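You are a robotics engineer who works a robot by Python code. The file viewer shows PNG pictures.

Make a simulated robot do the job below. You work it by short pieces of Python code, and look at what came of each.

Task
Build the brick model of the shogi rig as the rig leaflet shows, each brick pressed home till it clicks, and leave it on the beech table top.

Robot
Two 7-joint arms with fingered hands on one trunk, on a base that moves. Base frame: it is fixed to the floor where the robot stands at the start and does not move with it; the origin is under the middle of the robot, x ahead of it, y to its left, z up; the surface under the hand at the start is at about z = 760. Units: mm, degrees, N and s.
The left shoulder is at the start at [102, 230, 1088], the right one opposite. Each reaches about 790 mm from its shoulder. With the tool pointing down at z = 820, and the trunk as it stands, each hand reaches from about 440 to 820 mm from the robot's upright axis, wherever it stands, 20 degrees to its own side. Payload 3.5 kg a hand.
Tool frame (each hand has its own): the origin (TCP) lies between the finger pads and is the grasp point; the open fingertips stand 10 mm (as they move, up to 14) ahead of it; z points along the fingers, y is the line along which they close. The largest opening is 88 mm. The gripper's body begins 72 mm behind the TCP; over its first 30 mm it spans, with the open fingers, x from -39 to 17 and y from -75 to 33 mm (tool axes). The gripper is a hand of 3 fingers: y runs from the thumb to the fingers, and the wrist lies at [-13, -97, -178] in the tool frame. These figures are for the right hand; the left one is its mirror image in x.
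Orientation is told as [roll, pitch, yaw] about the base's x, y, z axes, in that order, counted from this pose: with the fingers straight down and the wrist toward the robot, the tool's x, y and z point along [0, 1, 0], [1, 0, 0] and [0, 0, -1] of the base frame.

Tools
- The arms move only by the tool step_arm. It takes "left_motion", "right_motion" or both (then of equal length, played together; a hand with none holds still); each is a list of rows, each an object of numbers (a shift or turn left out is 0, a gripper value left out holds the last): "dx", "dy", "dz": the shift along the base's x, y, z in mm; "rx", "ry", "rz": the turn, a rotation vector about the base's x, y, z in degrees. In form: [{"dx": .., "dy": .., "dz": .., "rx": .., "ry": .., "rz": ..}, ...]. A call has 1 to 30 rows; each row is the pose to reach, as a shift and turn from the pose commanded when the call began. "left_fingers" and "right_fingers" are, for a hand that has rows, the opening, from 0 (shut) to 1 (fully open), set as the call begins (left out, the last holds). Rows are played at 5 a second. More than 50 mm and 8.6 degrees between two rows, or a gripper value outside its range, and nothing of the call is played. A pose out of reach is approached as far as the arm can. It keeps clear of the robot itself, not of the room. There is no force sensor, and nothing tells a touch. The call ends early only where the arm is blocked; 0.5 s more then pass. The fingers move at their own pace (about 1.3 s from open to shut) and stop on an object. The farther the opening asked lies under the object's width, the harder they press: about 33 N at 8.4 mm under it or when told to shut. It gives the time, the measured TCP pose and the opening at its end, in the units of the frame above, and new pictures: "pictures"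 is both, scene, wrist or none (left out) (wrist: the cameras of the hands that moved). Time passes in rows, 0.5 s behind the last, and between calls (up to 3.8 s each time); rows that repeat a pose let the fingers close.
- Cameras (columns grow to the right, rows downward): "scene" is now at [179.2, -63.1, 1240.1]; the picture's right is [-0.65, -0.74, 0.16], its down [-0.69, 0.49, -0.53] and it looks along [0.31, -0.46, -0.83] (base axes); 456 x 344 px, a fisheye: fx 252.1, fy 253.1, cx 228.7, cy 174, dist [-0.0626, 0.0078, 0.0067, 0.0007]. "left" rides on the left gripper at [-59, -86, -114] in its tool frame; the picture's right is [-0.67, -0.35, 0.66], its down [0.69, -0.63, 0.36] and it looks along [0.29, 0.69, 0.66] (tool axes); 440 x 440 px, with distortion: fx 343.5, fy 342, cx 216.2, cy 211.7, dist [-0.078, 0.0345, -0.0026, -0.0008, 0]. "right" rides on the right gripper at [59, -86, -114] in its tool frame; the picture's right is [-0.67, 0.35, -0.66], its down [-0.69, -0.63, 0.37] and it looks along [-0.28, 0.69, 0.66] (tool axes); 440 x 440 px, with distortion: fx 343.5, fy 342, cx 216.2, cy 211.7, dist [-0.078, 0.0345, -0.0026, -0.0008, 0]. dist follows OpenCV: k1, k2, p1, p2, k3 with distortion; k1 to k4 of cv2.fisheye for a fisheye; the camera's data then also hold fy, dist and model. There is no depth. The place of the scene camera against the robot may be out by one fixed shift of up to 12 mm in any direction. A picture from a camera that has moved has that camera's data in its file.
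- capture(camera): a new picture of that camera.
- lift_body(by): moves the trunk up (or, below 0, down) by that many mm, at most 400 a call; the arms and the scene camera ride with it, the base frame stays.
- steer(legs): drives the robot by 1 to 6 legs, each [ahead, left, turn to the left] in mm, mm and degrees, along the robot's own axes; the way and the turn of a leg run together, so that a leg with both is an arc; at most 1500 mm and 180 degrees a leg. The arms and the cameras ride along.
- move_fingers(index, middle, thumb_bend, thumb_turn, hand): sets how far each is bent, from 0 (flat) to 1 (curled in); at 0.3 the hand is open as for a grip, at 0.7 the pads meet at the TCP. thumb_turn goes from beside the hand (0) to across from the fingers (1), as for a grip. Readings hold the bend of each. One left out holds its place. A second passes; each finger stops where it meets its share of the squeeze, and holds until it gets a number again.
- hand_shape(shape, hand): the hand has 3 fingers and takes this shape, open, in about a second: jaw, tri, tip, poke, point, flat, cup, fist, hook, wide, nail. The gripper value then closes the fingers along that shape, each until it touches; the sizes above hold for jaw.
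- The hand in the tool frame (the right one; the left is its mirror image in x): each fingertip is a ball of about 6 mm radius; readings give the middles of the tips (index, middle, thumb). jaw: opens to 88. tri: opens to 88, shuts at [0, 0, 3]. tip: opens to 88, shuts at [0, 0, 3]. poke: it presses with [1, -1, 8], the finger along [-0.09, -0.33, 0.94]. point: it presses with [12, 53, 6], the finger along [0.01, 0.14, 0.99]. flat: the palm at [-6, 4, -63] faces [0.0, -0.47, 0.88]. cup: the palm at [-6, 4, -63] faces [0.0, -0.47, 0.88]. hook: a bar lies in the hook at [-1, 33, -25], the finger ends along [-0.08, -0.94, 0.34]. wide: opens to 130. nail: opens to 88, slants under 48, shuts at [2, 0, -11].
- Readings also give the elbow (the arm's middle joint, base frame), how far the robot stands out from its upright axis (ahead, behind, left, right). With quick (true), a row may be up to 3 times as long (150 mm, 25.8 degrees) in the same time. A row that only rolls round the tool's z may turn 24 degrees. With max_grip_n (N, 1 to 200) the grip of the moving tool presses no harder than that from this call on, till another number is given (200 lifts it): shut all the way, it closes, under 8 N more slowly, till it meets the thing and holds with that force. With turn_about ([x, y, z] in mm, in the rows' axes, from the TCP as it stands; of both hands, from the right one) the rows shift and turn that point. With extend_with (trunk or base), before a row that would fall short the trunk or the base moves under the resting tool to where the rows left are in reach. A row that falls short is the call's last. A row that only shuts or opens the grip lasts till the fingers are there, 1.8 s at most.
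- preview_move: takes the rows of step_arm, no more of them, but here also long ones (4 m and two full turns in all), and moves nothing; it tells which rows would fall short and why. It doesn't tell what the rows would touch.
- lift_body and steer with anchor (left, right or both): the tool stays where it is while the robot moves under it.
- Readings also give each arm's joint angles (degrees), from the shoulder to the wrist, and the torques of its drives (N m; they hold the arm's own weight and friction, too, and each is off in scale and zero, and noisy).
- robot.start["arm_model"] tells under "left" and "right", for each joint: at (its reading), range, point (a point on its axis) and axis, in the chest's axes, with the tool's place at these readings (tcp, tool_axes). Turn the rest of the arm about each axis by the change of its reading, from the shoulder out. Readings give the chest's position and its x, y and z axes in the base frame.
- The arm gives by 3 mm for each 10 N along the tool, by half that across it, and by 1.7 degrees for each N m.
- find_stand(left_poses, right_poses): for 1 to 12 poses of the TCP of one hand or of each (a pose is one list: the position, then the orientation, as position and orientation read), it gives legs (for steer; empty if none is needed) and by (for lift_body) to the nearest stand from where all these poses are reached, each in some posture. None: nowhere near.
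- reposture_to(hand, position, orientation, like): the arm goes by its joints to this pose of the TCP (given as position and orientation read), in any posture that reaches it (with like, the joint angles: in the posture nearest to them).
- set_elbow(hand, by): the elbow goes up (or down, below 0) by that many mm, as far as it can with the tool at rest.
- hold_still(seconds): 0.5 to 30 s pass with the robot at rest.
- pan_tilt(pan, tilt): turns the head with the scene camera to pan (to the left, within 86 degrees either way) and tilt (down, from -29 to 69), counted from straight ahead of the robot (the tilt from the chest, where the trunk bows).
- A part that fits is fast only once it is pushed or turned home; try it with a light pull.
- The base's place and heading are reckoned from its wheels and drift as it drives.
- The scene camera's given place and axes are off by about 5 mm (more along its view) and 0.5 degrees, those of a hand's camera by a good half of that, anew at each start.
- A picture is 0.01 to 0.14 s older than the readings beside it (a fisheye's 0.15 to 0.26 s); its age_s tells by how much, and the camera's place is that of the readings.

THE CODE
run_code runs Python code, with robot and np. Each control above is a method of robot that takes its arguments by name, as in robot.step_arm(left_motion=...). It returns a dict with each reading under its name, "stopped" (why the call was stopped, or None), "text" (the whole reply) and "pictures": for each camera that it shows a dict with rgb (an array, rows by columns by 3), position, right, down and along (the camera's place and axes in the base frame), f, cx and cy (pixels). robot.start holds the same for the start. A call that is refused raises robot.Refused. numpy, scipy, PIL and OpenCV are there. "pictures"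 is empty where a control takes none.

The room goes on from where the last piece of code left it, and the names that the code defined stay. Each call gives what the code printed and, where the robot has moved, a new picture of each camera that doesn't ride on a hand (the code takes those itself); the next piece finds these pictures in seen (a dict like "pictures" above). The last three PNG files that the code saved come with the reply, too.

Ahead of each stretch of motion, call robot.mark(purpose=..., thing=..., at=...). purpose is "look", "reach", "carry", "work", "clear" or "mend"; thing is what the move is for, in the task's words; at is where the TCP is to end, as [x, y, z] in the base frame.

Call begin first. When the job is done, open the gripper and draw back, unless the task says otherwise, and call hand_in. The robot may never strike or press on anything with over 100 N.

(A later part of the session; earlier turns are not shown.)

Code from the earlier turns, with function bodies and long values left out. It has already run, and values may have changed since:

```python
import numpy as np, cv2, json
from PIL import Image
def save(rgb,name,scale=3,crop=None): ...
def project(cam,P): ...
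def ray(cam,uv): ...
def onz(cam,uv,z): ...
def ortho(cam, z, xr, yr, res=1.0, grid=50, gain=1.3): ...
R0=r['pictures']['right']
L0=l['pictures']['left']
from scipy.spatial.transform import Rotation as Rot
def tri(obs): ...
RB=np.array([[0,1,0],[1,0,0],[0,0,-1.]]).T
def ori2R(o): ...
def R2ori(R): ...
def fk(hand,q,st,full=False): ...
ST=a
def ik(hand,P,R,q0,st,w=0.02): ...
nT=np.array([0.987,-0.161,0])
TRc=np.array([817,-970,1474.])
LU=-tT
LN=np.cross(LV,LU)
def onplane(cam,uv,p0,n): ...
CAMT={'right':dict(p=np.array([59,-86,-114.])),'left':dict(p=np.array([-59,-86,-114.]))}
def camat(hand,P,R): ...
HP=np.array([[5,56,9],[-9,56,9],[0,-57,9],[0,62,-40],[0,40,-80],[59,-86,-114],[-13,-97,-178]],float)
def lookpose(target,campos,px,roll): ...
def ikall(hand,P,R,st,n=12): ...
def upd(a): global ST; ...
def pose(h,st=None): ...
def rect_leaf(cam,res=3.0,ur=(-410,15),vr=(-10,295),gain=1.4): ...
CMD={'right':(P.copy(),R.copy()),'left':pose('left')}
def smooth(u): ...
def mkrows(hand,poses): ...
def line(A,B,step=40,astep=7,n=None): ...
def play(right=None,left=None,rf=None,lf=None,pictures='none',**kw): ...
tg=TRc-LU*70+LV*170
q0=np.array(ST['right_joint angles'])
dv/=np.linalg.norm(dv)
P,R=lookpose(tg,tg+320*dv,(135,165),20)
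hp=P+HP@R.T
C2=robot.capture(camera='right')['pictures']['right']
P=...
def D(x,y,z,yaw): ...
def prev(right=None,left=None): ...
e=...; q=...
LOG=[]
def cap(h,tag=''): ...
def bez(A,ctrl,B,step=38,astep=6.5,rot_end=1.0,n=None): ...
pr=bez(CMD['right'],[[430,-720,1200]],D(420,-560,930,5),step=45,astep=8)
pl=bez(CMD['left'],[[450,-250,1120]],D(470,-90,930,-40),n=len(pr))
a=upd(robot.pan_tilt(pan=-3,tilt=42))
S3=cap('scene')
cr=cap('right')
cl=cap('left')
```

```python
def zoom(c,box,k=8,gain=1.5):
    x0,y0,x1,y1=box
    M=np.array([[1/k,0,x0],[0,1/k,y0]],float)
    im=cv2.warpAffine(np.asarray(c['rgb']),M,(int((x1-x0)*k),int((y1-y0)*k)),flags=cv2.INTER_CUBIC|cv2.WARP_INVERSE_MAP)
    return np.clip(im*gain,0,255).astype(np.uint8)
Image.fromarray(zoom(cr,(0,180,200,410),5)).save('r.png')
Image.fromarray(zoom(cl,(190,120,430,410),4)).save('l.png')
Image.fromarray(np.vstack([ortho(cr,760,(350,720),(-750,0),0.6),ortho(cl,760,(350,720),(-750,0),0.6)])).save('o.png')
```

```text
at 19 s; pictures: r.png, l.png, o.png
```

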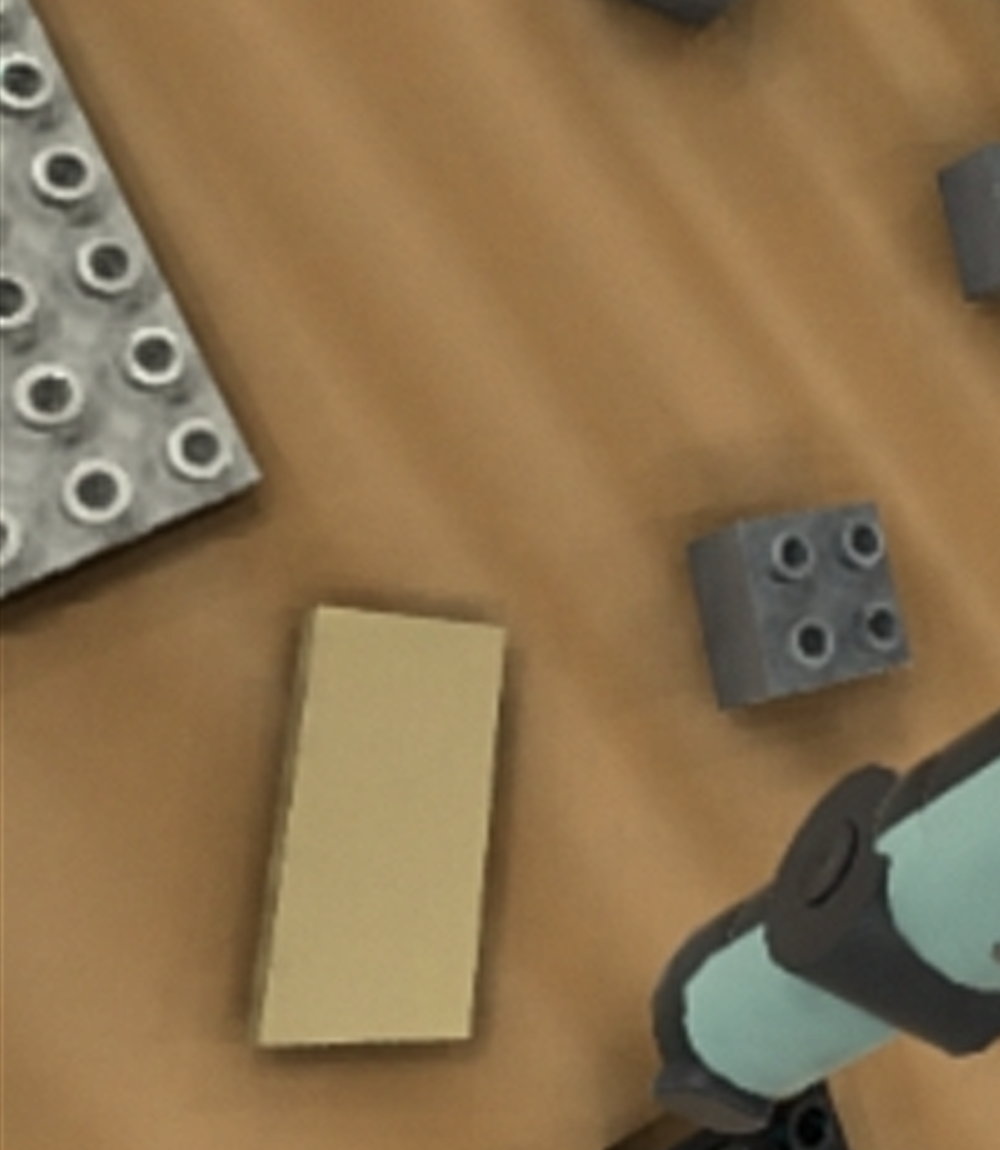

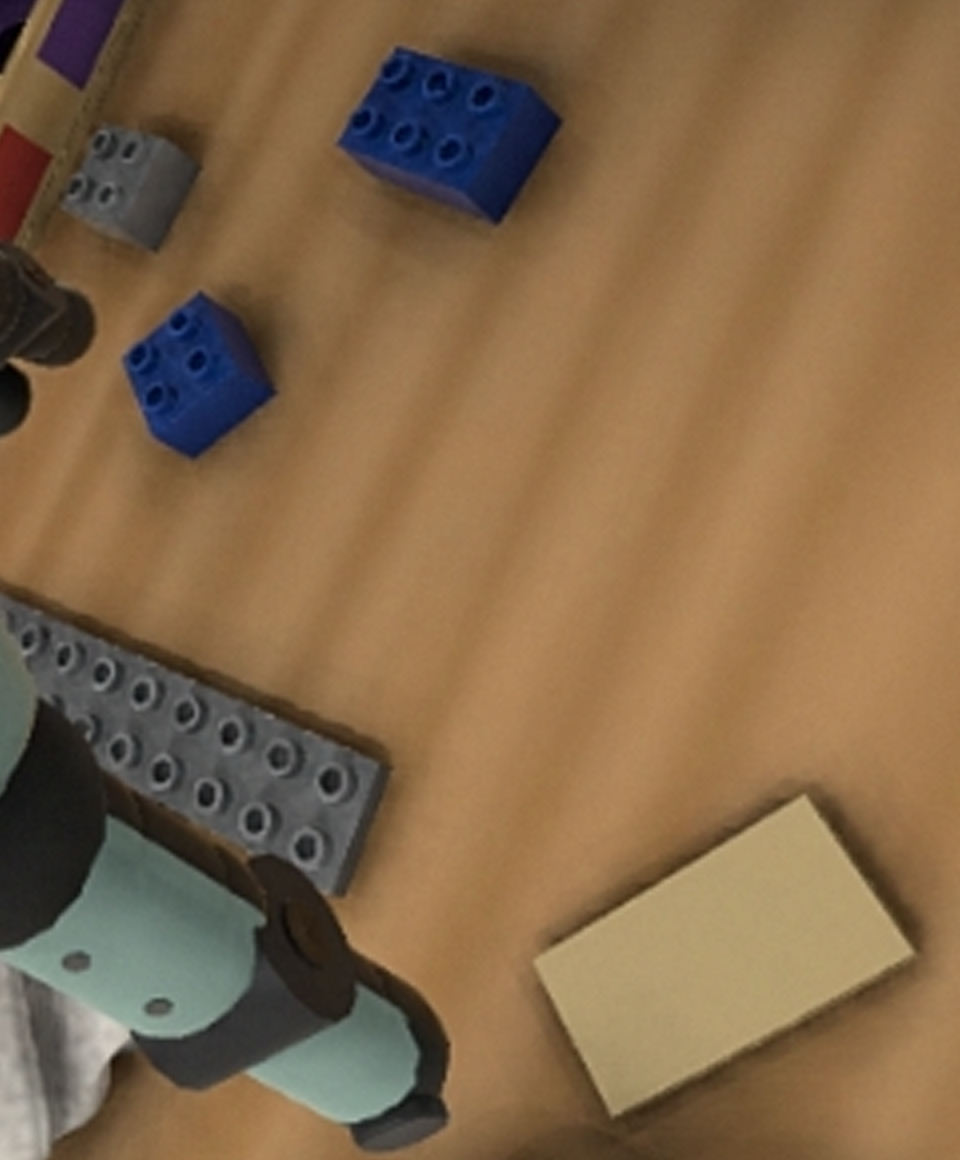

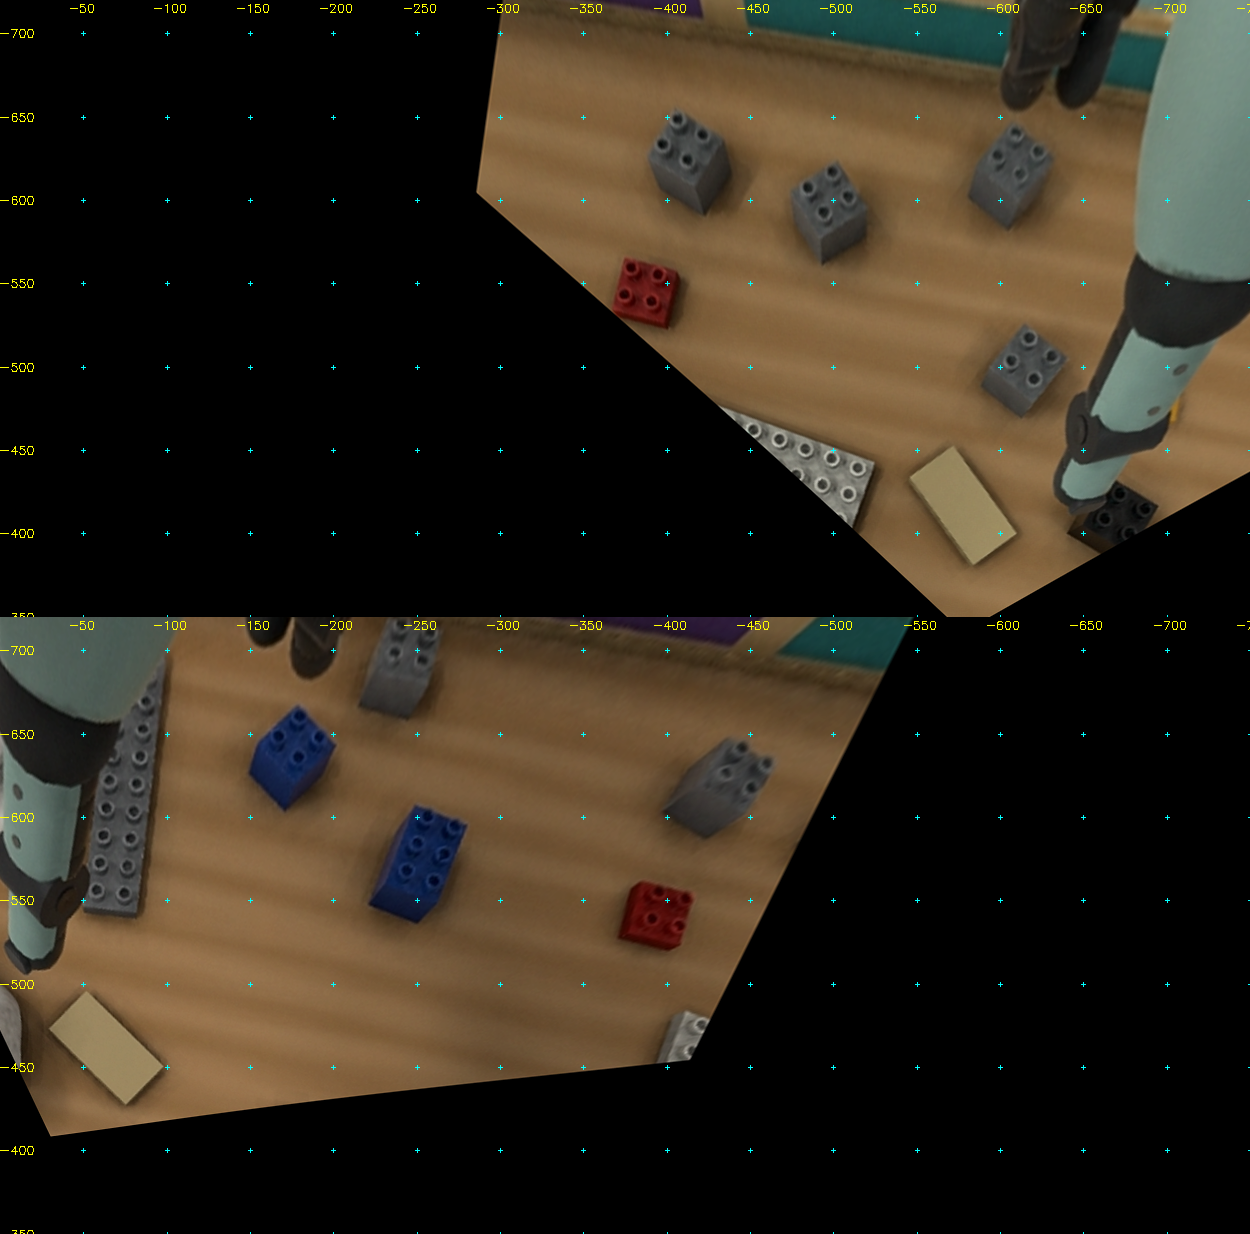

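```python
from scipy.optimize import minimize
from scipy.ndimage import map_coordinates, gaussian_filter
PITCH=16.0; HS=3.4; RO=4.8; RI=3.0; HP_=6.4; HB=19.2; GAP=0.2
def box_edges(nx,ny,H,campos_l,ds=1.5,bottom=True):
    # part frame: origin at middle of the underside. returns points, tangents
    a=nx*PITCH/2-GAP/2;b=ny*PITCH/2-GAP/2;C=[(-a,-b),(a,-b),(a,b),(-a,b)];Nn=[(0,-1),(1,0),(0,1),(-1,0)]
    vis=[np.dot(Nn[k],campos_l[:2]-np.array(C[k]))>0 for k in range(4)];E=[]
    for k in range(4):
        p,q=C[k],C[(k+1)%4];E.append(((*p,H),(*q,H)))
        if vis[k] and bottom:E.append(((*p,0),(*q,0)))
        if vis[k] or vis[k-1]:E.append(((*p,0),(*p,H)))
    return E
def samp_edges(E,ds=1.5):
    P=[];T=[]
    for p,q in E:
        p=np.array(p,float);q=np.array(q,float);L=np.linalg.norm(q-p);n=max(2,int(round(L/ds)))
        u=(np.arange(n)+0.5)/n;P.append(p+(q-p)*u[:,None]);T.append(np.tile((q-p)/L,(n,1)))
    return np.vstack(P),np.vstack(T)
def stud_centres(nx,ny): return np.array([[(i-(nx-1)/2)*PITCH,(j-(ny-1)/2)*PITCH] for i in range(nx) for j in range(ny)])
def samp_rings(cs,z,r,n=16,sign=1):
    th=np.arange(n)*2*np.pi/n;c=np.c_[np.cos(th),np.sin(th),np.zeros(n)];t=np.c_[-np.sin(th),np.cos(th),np.zeros(n)]*sign
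    P=(np.c_[cs,np.full(len(cs),z)][:,None]+r*c[None]).reshape(-1,3);return P,np.tile(t,(len(cs),1))
def prep(c,sig=0.6):
    key='pre%.1f'%sig
    if key not in c:
        im=np.asarray(c['rgb']).astype(np.float32)
        c[key]=cv2.GaussianBlur(np.sqrt(im+4)*12,(0,0),sig)
    return c[key]
def sample(im,uv):
    u=uv[:,0];v=uv[:,1];u=np.clip(u,0,im.shape[1]-1.001);v=np.clip(v,0,im.shape[0]-1.001)
    x=u.astype(int);y=v.astype(int);fx=(u-x)[:,None];fy=(v-y)[:,None]
    return (im[y,x]*(1-fx)+im[y,x+1]*fx)*(1-fy)+(im[y+1,x]*(1-fx)+im[y+1,x+1]*fx)*fy
def okmask(c,uv,m=2):
    h,w=c['rgb'].shape[:2];ok=(uv[:,0]>m)&(uv[:,0]<w-1-m)&(uv[:,1]>m)&(uv[:,1]<h-1-m)
    if c.get('mask') is not None:
        ok&=c['mask'][np.clip(uv[:,1],0,h-1).astype(int),np.clip(uv[:,0],0,w-1).astype(int)]==0
    return ok
def edge_resp(c,P,T,signed,sig=0.6,dl=0.8):
    uv=project(c,P);t=project(c,P+T*0.1)-uv;t/=np.maximum(np.linalg.norm(t,axis=1,keepdims=True),1e-9)
    n=np.c_[t[:,1],-t[:,0]];im=prep(c,sig);g=sample(im,uv+n*dl)-sample(im,uv-n*dl)
    mag=np.linalg.norm(g,axis=1);sg=g.sum(1)/1.732
    r=np.where(signed,sg,mag);return np.sign(r)*(np.sqrt(np.abs(r)+3)-1.732),uv
def T_of(x,y,z,yaw,rx=0,ry=0):
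    return np.array([x,y,z],float),Rot.from_rotvec(np.radians([rx,ry,0])).as_matrix()@Rot.from_euler('z',yaw,degrees=True).as_matrix()
def model_pts(spec,campos_l):
    nx,ny,H=spec['nx'],spec['ny'],spec['H'];Ps=[];Ts=[];Sg=[]
    if spec.get('edges',True):
        E=spec['E'](campos_l) if 'E' in spec else box_edges(nx,ny,H,campos_l,bottom=spec.get('bottom',True))
        P,T=samp_edges(E,spec.get('ds',1.5));Ps.append(P);Ts.append(T);Sg.append(np.zeros(len(P),bool))
    cs=spec.get('cs',stud_centres(nx,ny) if spec.get('studs',True) else None)
    if cs is not None and len(cs):
        for r,sn in((spec.get('ro',RO),1),(spec.get('ri',RI),-1)):
            P,T=samp_rings(cs,H+spec.get('hs',HS),r,sign=sn);Ps.append(P);Ts.append(T);Sg.append(np.ones(len(P),bool))
    return np.vstack(Ps),np.vstack(Ts),np.concatenate(Sg)
def overlay(c,items,box=None,k=5,gain=1.5,pad=25):
    UV=[]
    for spec,(p,R) in items:
        P,T,S=model_pts(spec,R.T@(c['position']-p));uv=project(c,P@R.T+p);UV.append((uv,okmask(c,uv)))
    if box is None:
        al=np.vstack([u for u,o in UV]);h,w=c['rgb'].shape[:2]
        box=(max(0,int(al[:,0].min()-pad)),max(0,int(al[:,1].min()-pad)),min(w,int(al[:,0].max()+pad)),min(h,int(al[:,1].max()+pad)))
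    im=zoom(c,box,k,gain)
    for uv,ok in UV:
        for (u,v),o in zip(uv,ok):
            if abs(u)<2000: cv2.circle(im,(int(round((u-box[0])*k)),int(round((v-box[1])*k))),1,(0,255,0) if o else (255,0,255),-1)
    return im
def montage(ims,name,cols=2):
    rows=[]
    for i in range(0,len(ims),cols):
        r=ims[i:i+cols];h=max(x.shape[0] for x in r);rows.append(np.hstack([np.pad(x,((0,h-x.shape[0]),(0,4),(0,0))) for x in r]))
    w=max(x.shape[1] for x in rows);Image.fromarray(np.vstack([np.pad(x,((0,4),(0,w-x.shape[1]),(0,0))) for x in rows])).save(name)
def fit(cams,spec,p0,free=(0,1,3),search=0,ysearch=0,xf=None,verbose=True,sigs=(1.2,0.6)):
    # p=[x,y,z,yaw,rx,ry]; xf(c,(p,R)) maps the pose for each picture
    p0=np.array(list(p0)+[0]*(6-len(p0)),float);xf=xf or (lambda c,T:T);free=list(free)
    def build(p):
        out=[]
        for c in cams:
            t,R=xf(c,T_of(*p));P,T,S=model_pts(spec,R.T@(c['position']-t));ok=okmask(c,project(c,P@R.T+t),4);out.append((P[ok],T[ok],S[ok]))
        return out
    def sc(p,M,sig):
        tot=0;n=0;T0=T_of(*p)
        for c,(P,T,S) in zip(cams,M):
            if len(P)==0: continue
            t,R=xf(c,T0);r,uv=edge_resp(c,P@R.T+t,T@R.T,S,sig,max(0.8,sig));tot+=r.sum();n+=len(r)
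        return tot/max(n,1)
    p=p0.copy();M=build(p)
    if search:
        best=(-1e9,p);g=np.arange(-search,search+0.01,max(1.0,search/8))
        for dy in (np.arange(-ysearch,ysearch+0.01,4) if ysearch else [0]):
            for ax in g:
                for ay in g:
                    q=p0+[ax,ay,0,dy,0,0];v=sc(q,M,0.9)
                    if v>best[0]:best=(v,q)
        p=best[1]
    stp=np.array([0.7,0.7,1,1.5,1.5,1.5])
    for sig in sigs:
        M=build(p)
        def f(x):
            q=p.copy();q[free]=x;return -sc(q,M,sig)
        x0=p[free];o=minimize(f,x0,method='Nelder-Mead',options=dict(initial_simplex=np.vstack([x0,x0+np.diag(stp[free])]),xatol=0.01,fatol=1e-4,maxfev=1200))
        p[free]=o.x
    if verbose: print(spec.get('name',''),p.round(2),'score %.2f'%-o.fun,'n',sum(len(m[0]) for m in M))
    fit.score=-o.fun
    return p
def polymask(polys,mirror=False,dil=3):
    m=np.zeros((440,440),np.uint8)
    for p in polys:
        p=np.array(p,float)
        if mirror:p[:,0]=432.4-p[:,0]
        cv2.fillPoly(m,[p.round().astype(np.int32)],1)
    return cv2.dilate(m,np.ones((2*dil+1,2*dil+1),np.uint8))
OPEN=[np.array([[438,400],[470,368],[530,338],[620,305],[660,292],[760,318],[900,370],[900,860],[790,720],[722,605],[540,692],[480,718],[400,782],[350,785],[295,815],[262,795],[265,750],[340,668],[375,662],[430,630],[465,585],[490,520],[545,470],[540,440],[490,462],[468,440],[465,425]])/2]
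cr['mask']=polymask(OPEN);cl['mask']=polymask(OPEN,True);R0=dict(R0);R0['mask']=polymask(OPEN);L0=dict(L0);L0['mask']=polymask(OPEN,True)
SP=dict(tan=dict(name='tan',nx=4,ny=2,H=HP_,studs=False),b22=dict(name='2x2',nx=2,ny=2,H=HB),b23=dict(name='2x3',nx=3,ny=2,H=HB),p22=dict(name='plate',nx=2,ny=2,H=HP_),t22=dict(name='tile',nx=2,ny=2,H=HP_,studs=False),beam=dict(name='beam',nx=10,ny=2,H=HP_),base=dict(name='base',nx=10,ny=8,H=HP_,ds=3))
pt=fit([cr],SP['tan'],[415,-577,760,35],free=(0,1,2,3),search=4)
pg=fit([cr],SP['b22'],[490,-612,760,50],free=(0,1,2,3),search=5,ysearch=8)
pb=fit([R0],SP['base'],[390,-436,760,-19],free=(0,1,2,3),search=6)
pl_=fit([cl],SP['beam'],[620,-75,760,-6],free=(0,1,2,3),search=5)
pr_=fit([cr],SP['p22'],[542,-388,760,-12],free=(0,1,3),search=5)
montage([overlay(cr,[(SP['tan'],T_of(*pt)),(SP['b22'],T_of(*pg))]),overlay(cl,[(SP['beam'],T_of(*pl_))],box=(190,260,300,360),k=7),overlay(R0,[(SP['base'],T_of(*pb))],k=4),overlay(cr,[(SP['p22'],T_of(*pr_))],k=8)],'o.png')
```

```text
tan [ 415.49 -576.47  758.9    35.88    0.      0.  ] score 3.95 n 179
2x2 [ 490.18 -609.25  761.85   51.82    0.      0.  ] score 2.57 n 293
base [ 388.14 -435.41  761.59  -19.54    0.      0.  ] score 3.68 n 2500
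beam [620.16 -74.68 760.49  -6.54   0.     0.  ] score 3.55 n 571
plate [ 541.94 -388.78  760.    -14.27    0.      0.  ] score 3.17 n 250
at 19 s; pictures: o.png
```

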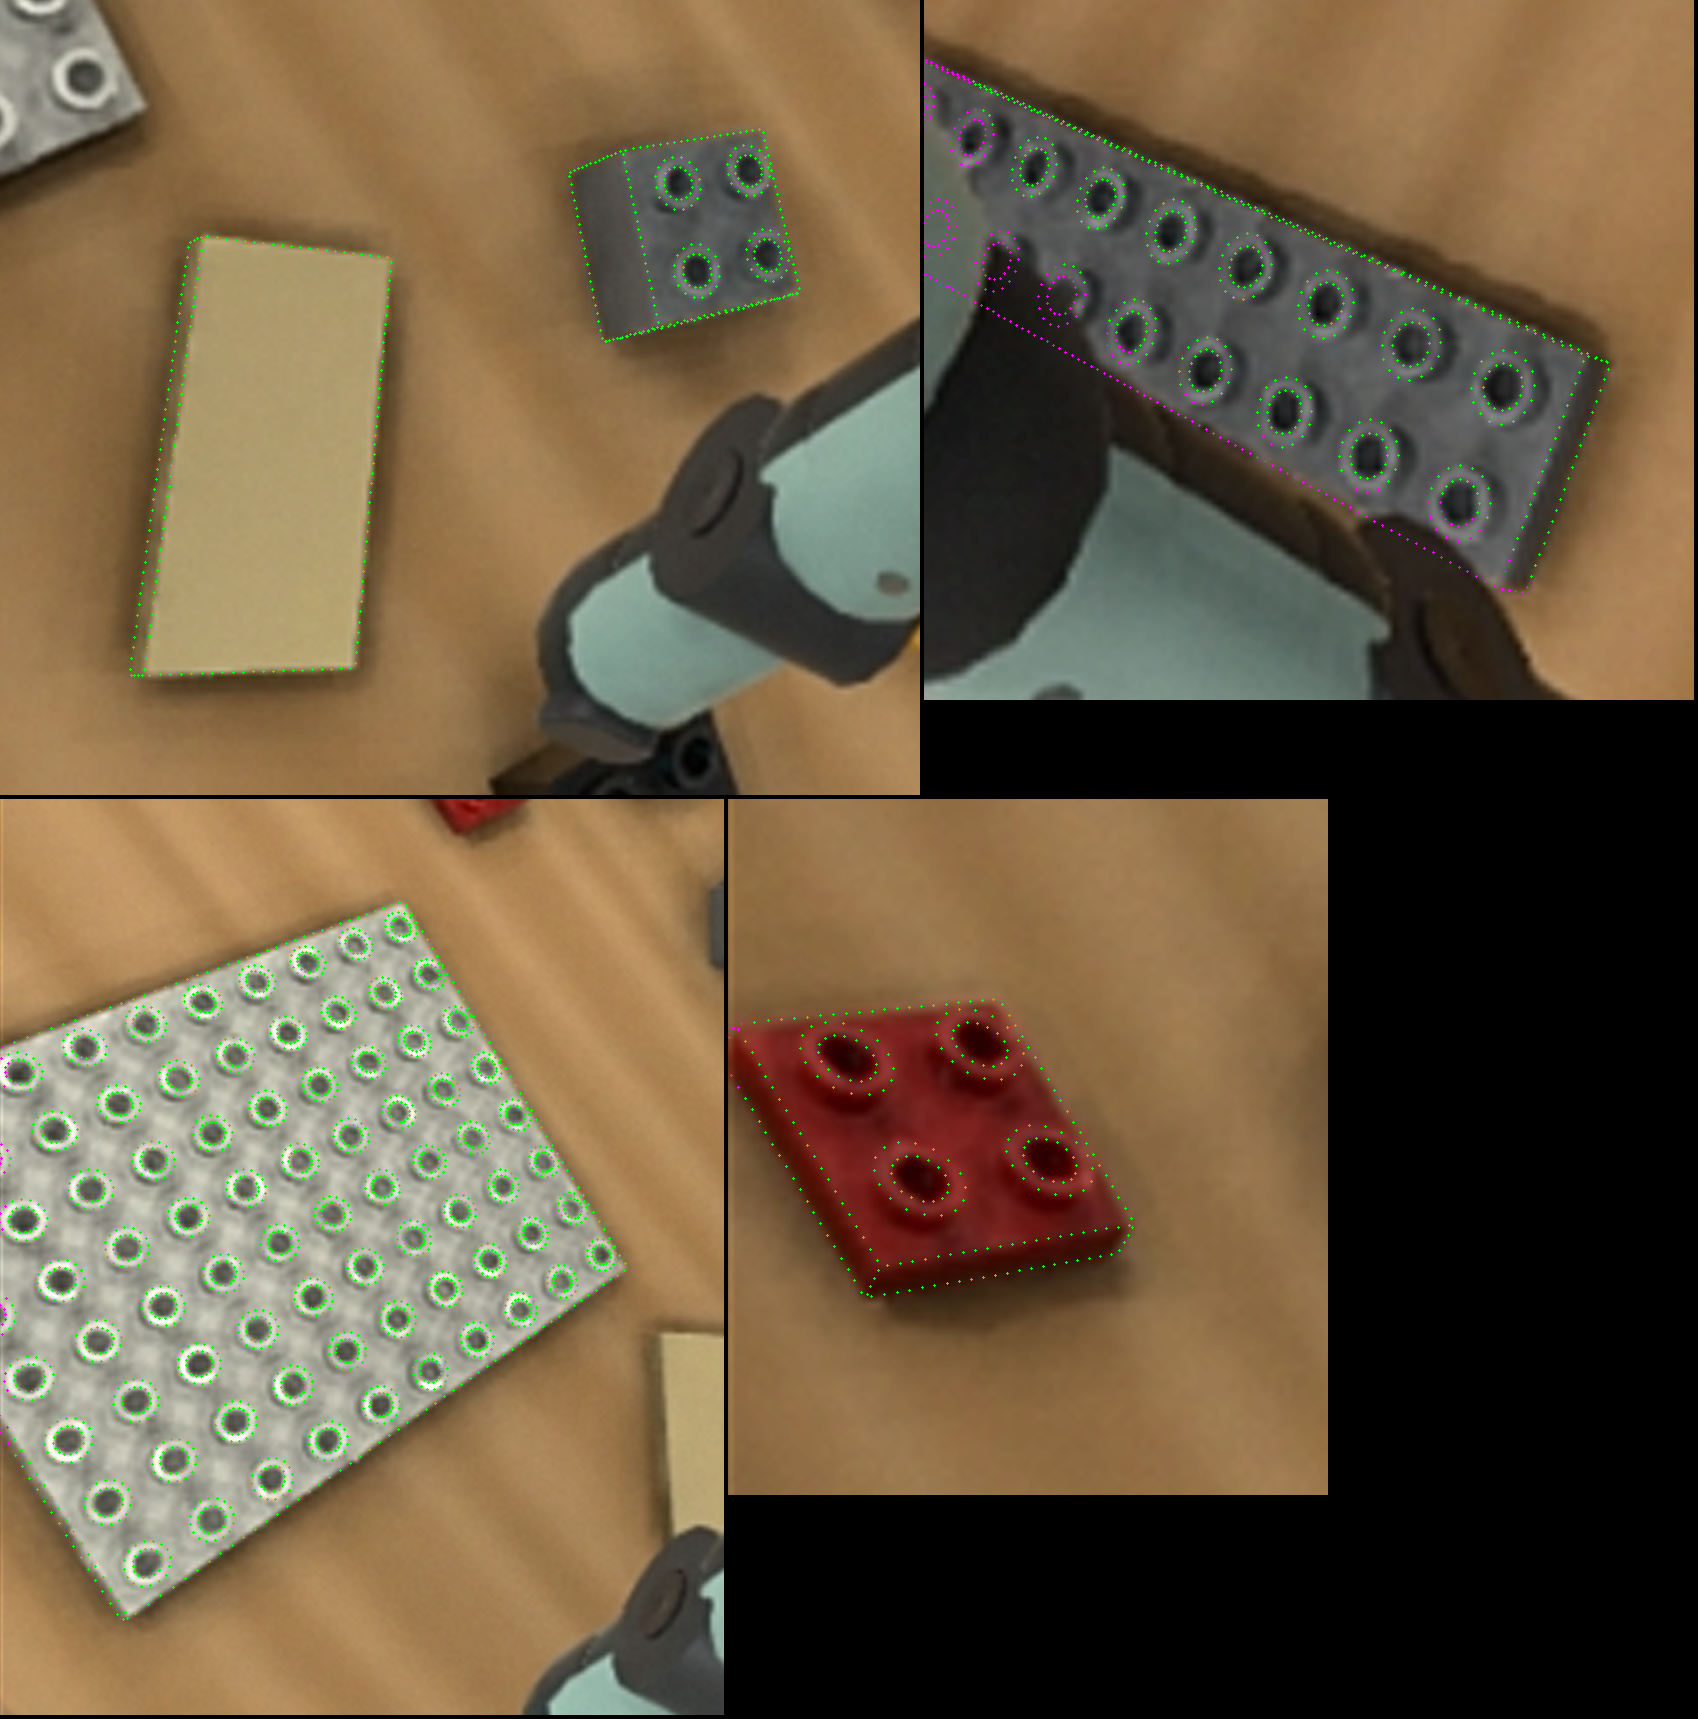

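```python
ptl=fit([cl],SP['tan'],[461,-63,760,44],free=(0,1,2,3),search=4)
robot.mark(purpose="reach",thing="tan tile (step 2)",at=[ptl[0],ptl[1],772])
a=play(left=bez(CMD['left'],[[ptl[0],ptl[1],880]],D(ptl[0],ptl[1],808,ptl[3]-90),step=35),lf=0.52)
print(a['left_fingertips'],a['left_bend'],a['left_joint angles'],a['left_joint torques'])
cl2=cap('left');save(cl2['rgb'],'l.png',2)
p2=fit([cl2],SP['tan'],ptl,free=(0,1,2,3),search=3)
montage([overlay(cl2,[(SP['tan'],T_of(*p2))])],'o.png')
```

```text
tan [461.32 -63.49 756.06  45.53   0.     0.  ] score 4.69 n 204
left t 20.4 at [461.8 -62.5 806. ] [-0.1, 0.0, -44.3] err [ 0.5  1.  -2. ] [-0.1  0.1  0.2] w 44.3
[[-4.8, 28.1, 3.3], [8.3, 27.9, 2.4], [-0.2, -29.1, 1.5]] [0.5, 0.5, 0.5, 1.0] [65.1, 98.4, -71.8, 108.2, 113.1, -32.9, -8.2] [8.51, 9.23, 4.86, -1.46, 0.18, 0.32, 0.06]
tan [461.74 -64.91 757.96  45.79   0.     0.  ] score 2.94 n 204
at 20 s; pictures: scene, l.png, o.png
```

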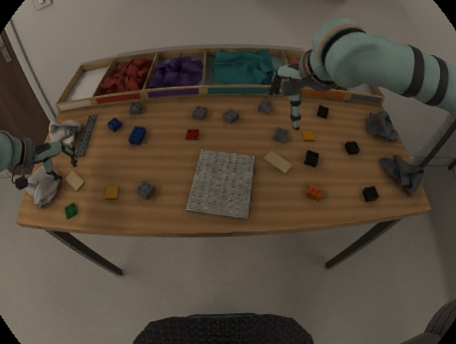

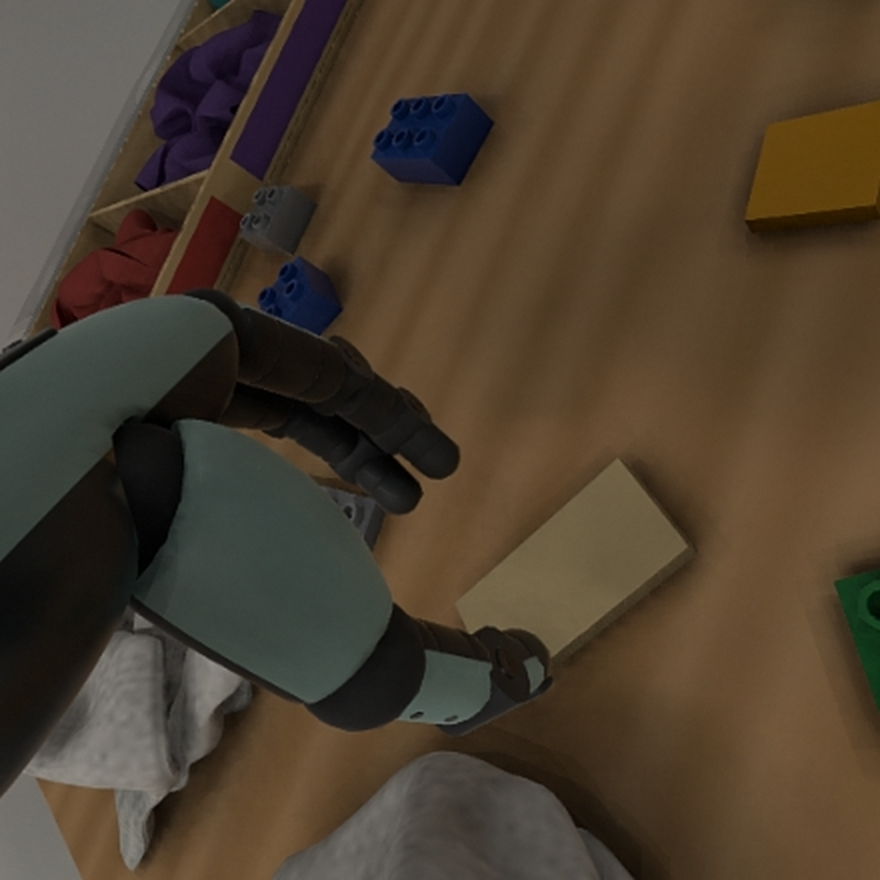

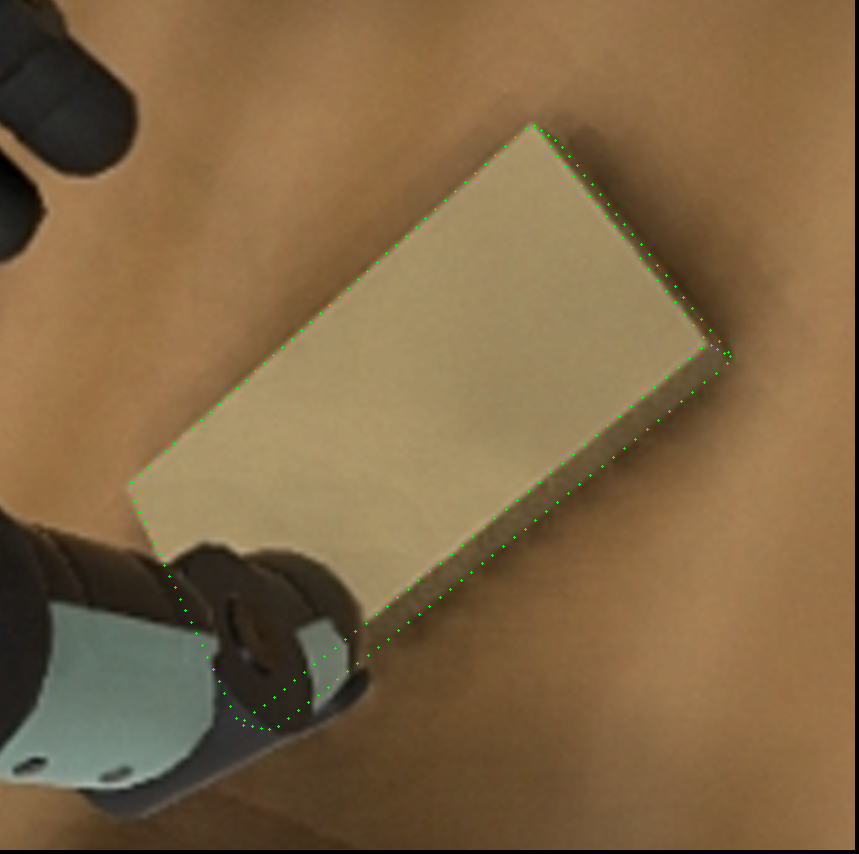

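```python
def tcp_of(c):
    h=c['hand'];Rc=np.array([c['right'],c['down'],c['along']]).T;U,_,Vt=np.linalg.svd(Rc@CAMT[h]['R'].T);R=U@Vt
    return c['position']-R@CAMT[h]['p2'],R
for c in (cr,cl,cl2,cap('left'),cap('right')):
    P,R=tcp_of(c);print(c['hand'],P.round(2),R2ori(R).round(2),'read',c['tcp'][0],R2ori(c['tcp'][1]).round(2),'cmd',c['cmd'][0].round(1))
print(robot.capture(camera='left')['text'])
tips=np.array(ST['left_fingertips']);P,R=tcp_of(cl2);uv=project(cl2,P+tips@R.T);print(uv)
im=zoom(cl2,(150,190,310,380),6,2.2)
for (u,v),t in zip(uv,tips):
    d=np.linalg.norm(t-CAMT['left']['p2']);cv2.circle(im,(int((u-150)*6),int((v-190)*6)),int(6*6*343/d),(0,255,0),1)
Image.fromarray(im).save('o.png')
```

```text
right [ 419.22 -559.91  932.31] [-0.13 -0.32  4.96] read [ 419.8 -560.9  931.3] [-0.3  0.   4.9] cmd [ 420. -560.  930.]
left [469.76 -88.3  929.89] [ -0.11   0.07 -39.72] read [468.7 -87.8 932.3] [ -0.3   0.1 -39.9] cmd [470. -90. 930.]
left [461.79 -63.41 805.67] [ 4.000e-02  1.800e-01 -4.426e+01] read [461.8 -62.5 806. ] [ -0.1   0.  -44.3] cmd [461.3 -63.5 808. ]
left [461.79 -63.41 805.67] [ 4.000e-02  1.800e-01 -4.426e+01] read [461.8 -62.5 806. ] [ -0.1   0.  -44.3] cmd [461.3 -63.5 808. ]
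right [ 419.24 -559.71  932.42] [-0.14 -0.32  4.97] read [ 420.  -560.1  931.2] [-0.3  0.   4.9] cmd [ 420. -560.  930.]
taken
[[219.57534111 226.77214364]
 [201.43772966 243.50064937]
 [260.46331194 327.83970698]]
at 20 s; pictures: o.png
```

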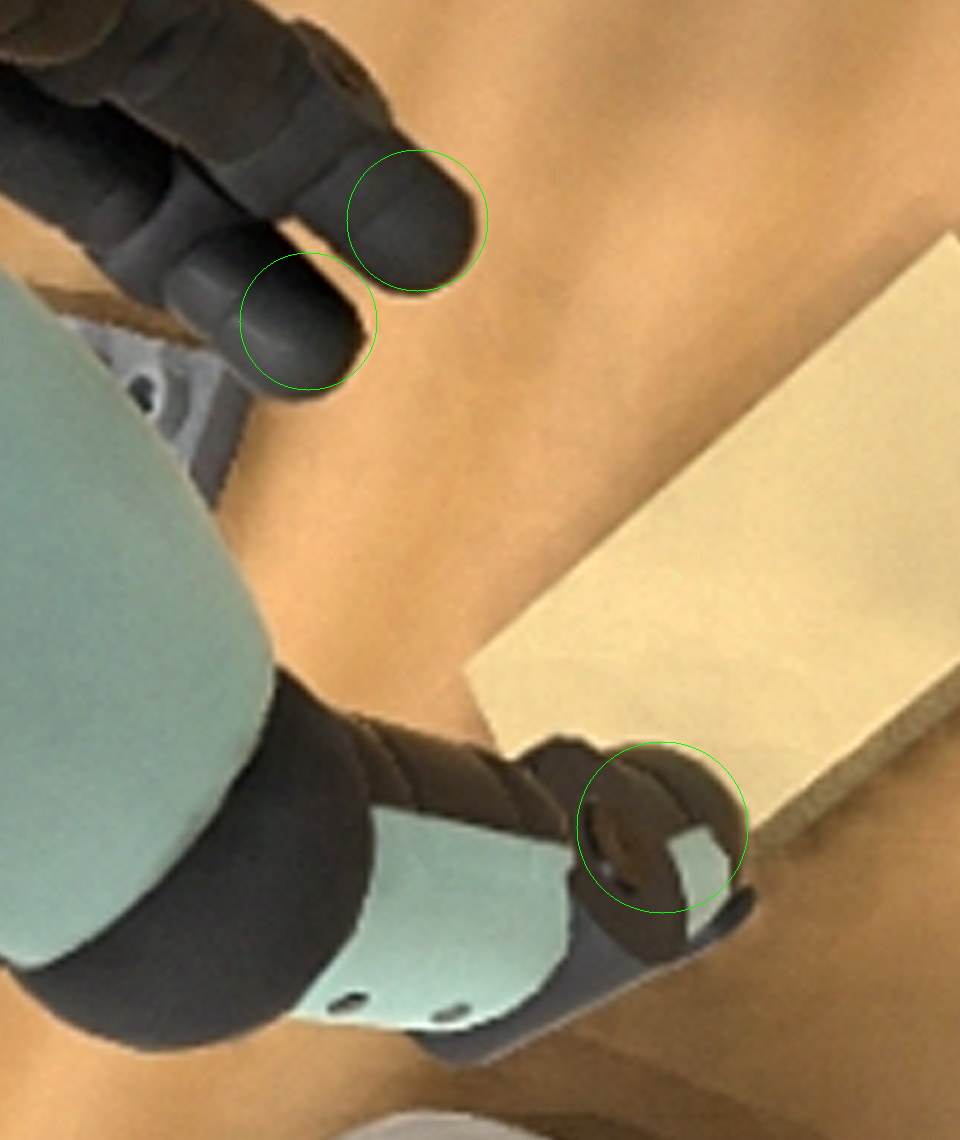

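```python
def rep(h,c=None):
    c=c or cap(h);P,R=tcp_of(c)
    print('cam-tcp',P.round(2),R2ori(R).round(2),'-cmd',(P-CMD[h][0]).round(2),'tips',ST[h+'_fingertips'],'bend',ST[h+'_bend'],'tq',ST[h+'_joint torques'])
    return c
x,y,yw=461.6,-64.8,p2[3]-90
a=play(left=[D(x,y,z,yw) for z in (797,786,778,774,773)])
c=rep('left');fit([c],SP['tan'],p2,free=(0,1,2,3))
a=play(left=[D(x,y,z,yw) for z in (770.5,768.5)])
c=rep('left');p3=fit([c],SP['tan'],p2,free=(0,1,2,3))
montage([overlay(c,[(SP['tan'],T_of(*p3))],gain=2)],'o.png')
```

```text
left t 21.5 at [461.4 -62.7 773.2] [-0.1, 0.0, -44.3] err [-0.2  2.1  0.2] [-0.1  0.1 -0.1] w 44.9
cam-tcp [461.   -64.55 772.35] [ 1.00e-02 -3.00e-02 -4.41e+01] -cmd [-0.6   0.25 -0.65] tips [[-4.9, 29.8, 3.3], [8.3, 27.9, 2.4], [-0.2, -29.1, 1.5]] bend [0.49, 0.5, 0.5, 1.0] tq [8.05, 8.83, 4.62, -1.44, 0.2, 0.38, 0.05]
tan [461.15 -64.72 758.32  45.68   0.     0.  ] score 2.60 n 204
left t 22.1 at [460.6 -64.1 770.1] [0.0, 0.0, -44.3] err [-1.   0.7  1.6] [ 0.   0.  -0.1] w 44.9
cam-tcp [460.88 -64.94 768.6 ] [  0.18  -0.08 -44.17] -cmd [-0.72 -0.14  0.1 ] tips [[-4.9, 29.8, 3.3], [8.3, 27.9, 2.4], [-0.2, -29.1, 1.5]] bend [0.49, 0.5, 0.5, 1.0] tq [7.89, 9.02, 4.35, -1.06, 0.16, 0.26, 0.05]
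tan [461.29 -64.96 758.81  45.44   0.     0.  ] score 2.57 n 204
at 22 s; pictures: scene, o.png
```

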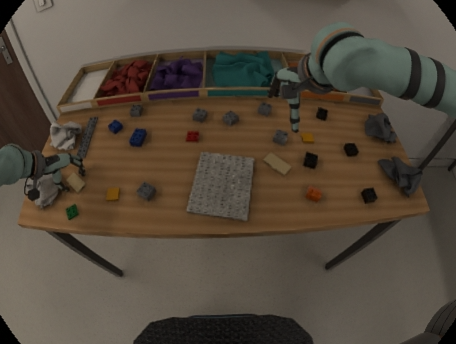

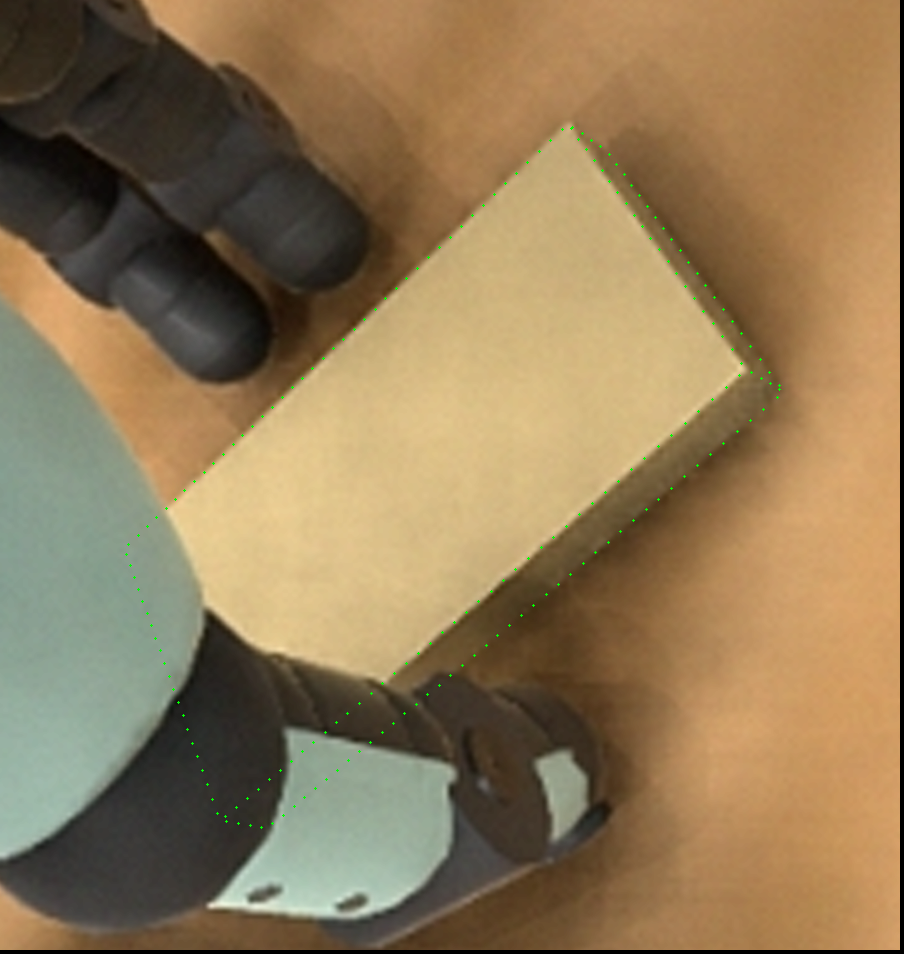

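```python
a=play(left=[D(x,y,767.3,yw)])
c=rep('left');p3=fit([c],SP['tan'],p2,free=(0,1,2,3))
a=play(left=[D(x,y,767.3,yw)],lf=0.0,max_grip_n=12)
c=rep('left');p4=fit([c],SP['tan'],p3,free=(0,1,2,3),search=2)
montage([overlay(c,[(SP['tan'],T_of(*p4))],gain=2)],'o.png')
```

```text
left t 22.5 at [460.6 -64.4 769.8] [0.0, -0.1, -44.3] err [-1.   0.4  2.5] [-0.1 -0.1 -0.1] w 44.8
cam-tcp [460.96 -65.16 768.39] [  0.17  -0.2  -44.15] -cmd [-0.64 -0.36  1.09] tips [[-4.6, 27.5, 3.4], [8.3, 27.9, 2.4], [-0.2, -29.1, 1.5]] bend [0.5, 0.5, 0.5, 1.0] tq [6.26, 7.45, 3.32, -1.25, 0.12, -0.13, -0.05]
tan [461.61 -65.02 758.58  45.34   0.     0.  ] score 2.56 n 204
left t 23.2 at [461.  -64.  769.9] [0.0, -0.1, -44.3] err [-0.6  0.8  2.6] [-0.1 -0.1 -0.1] w 35.4
cam-tcp [460.   -65.41 768.86] [  0.05  -0.14 -44.13] -cmd [-1.6  -0.61  1.56] tips [[-5.6, 23.3, 3.1], [9.2, 21.3, 2.2], [0.6, -24.6, 1.3]] bend [0.53, 0.56, 0.54, 1.0] tq [6.7, 8.42, 2.73, -1.32, 0.11, -0.34, -0.02]
tan [460.26 -64.48 759.18  45.76   0.     0.  ] score 2.59 n 204
at 23 s; pictures: scene, o.png
```

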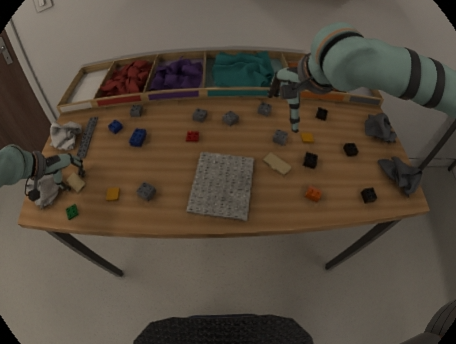

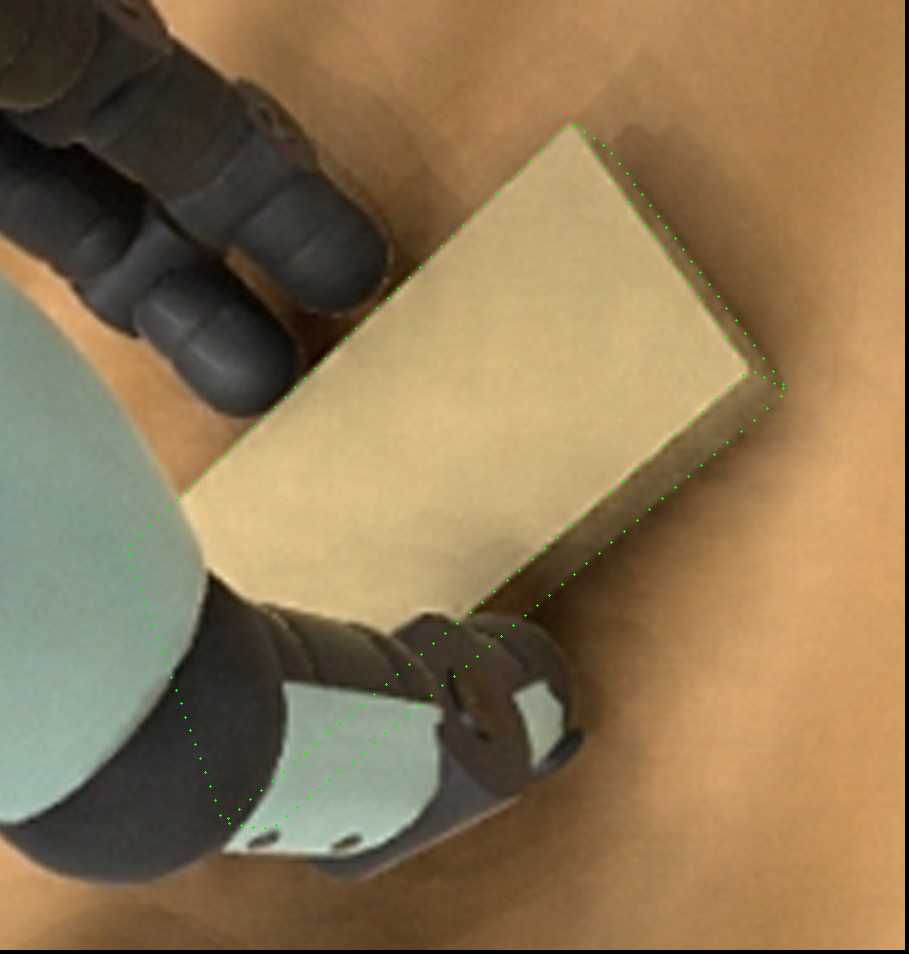

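```python
robot.mark(purpose="carry",thing="tan tile (step 2)",at=[372,-481,780])
a=play(left=[D(x,y,z,yw) for z in (767.8,768.5,772,780,790)])
c=rep('left')
def inhand_xf(c,T):
    P,R=tcp_of(c);F=R@RB.T   # frame with z up, x along tool y
    return P+F@T[0],F@T[1]
def to_hand(c,p):
    P,R=tcp_of(c);F=R@RB.T;t,Rp=T_of(*p);t=F.T@(t-P);Rp=F.T@Rp;yaw=np.degrees(np.arctan2(Rp[1,0],Rp[0,0]));rv=np.degrees(Rot.from_matrix(Rp@Rot.from_euler('z',-yaw,degrees=True).as_matrix()).as_rotvec())
    return np.r_[t,yaw,rv[:2]]
h0=to_hand(LOG[-2],p4);print(h0)
h1=fit([c],SP['tan'],h0,free=(0,1,2,3,4,5),xf=inhand_xf,search=2)
montage([overlay(c,[(SP['tan'],inhand_xf(c,T_of(*h1)))],gain=2,pad=60)],'o.png')
```

```text
left t 24.7 at [462.3 -63.6 791. ] [0.0, 0.0, -44.3] err [0.7 1.2 1. ] [ 0.   0.  -0.1] w 13.3
cam-tcp [461.38 -63.88 790.14] [ 8.000e-02 -4.000e-02 -4.421e+01] -cmd [-0.22  0.92  0.14] tips [[-5.1, 7.2, 3.0], [9.0, 13.0, 2.8], [0.0, -9.9, 0.9]] bend [0.69, 0.64, 0.64, 1.0] tq [8.63, 8.77, 4.88, -1.62, 0.33, 0.29, -0.03]
[-4.86538093e-01  8.38665968e-01 -9.67856022e+00  8.98892172e+01
 -4.90721023e-02  1.39351109e-01]
tan [  9.31  -0.76 -20.75  82.52   9.77 -28.55] score 1.79 n 204
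at 25 s; pictures: scene, o.png
```

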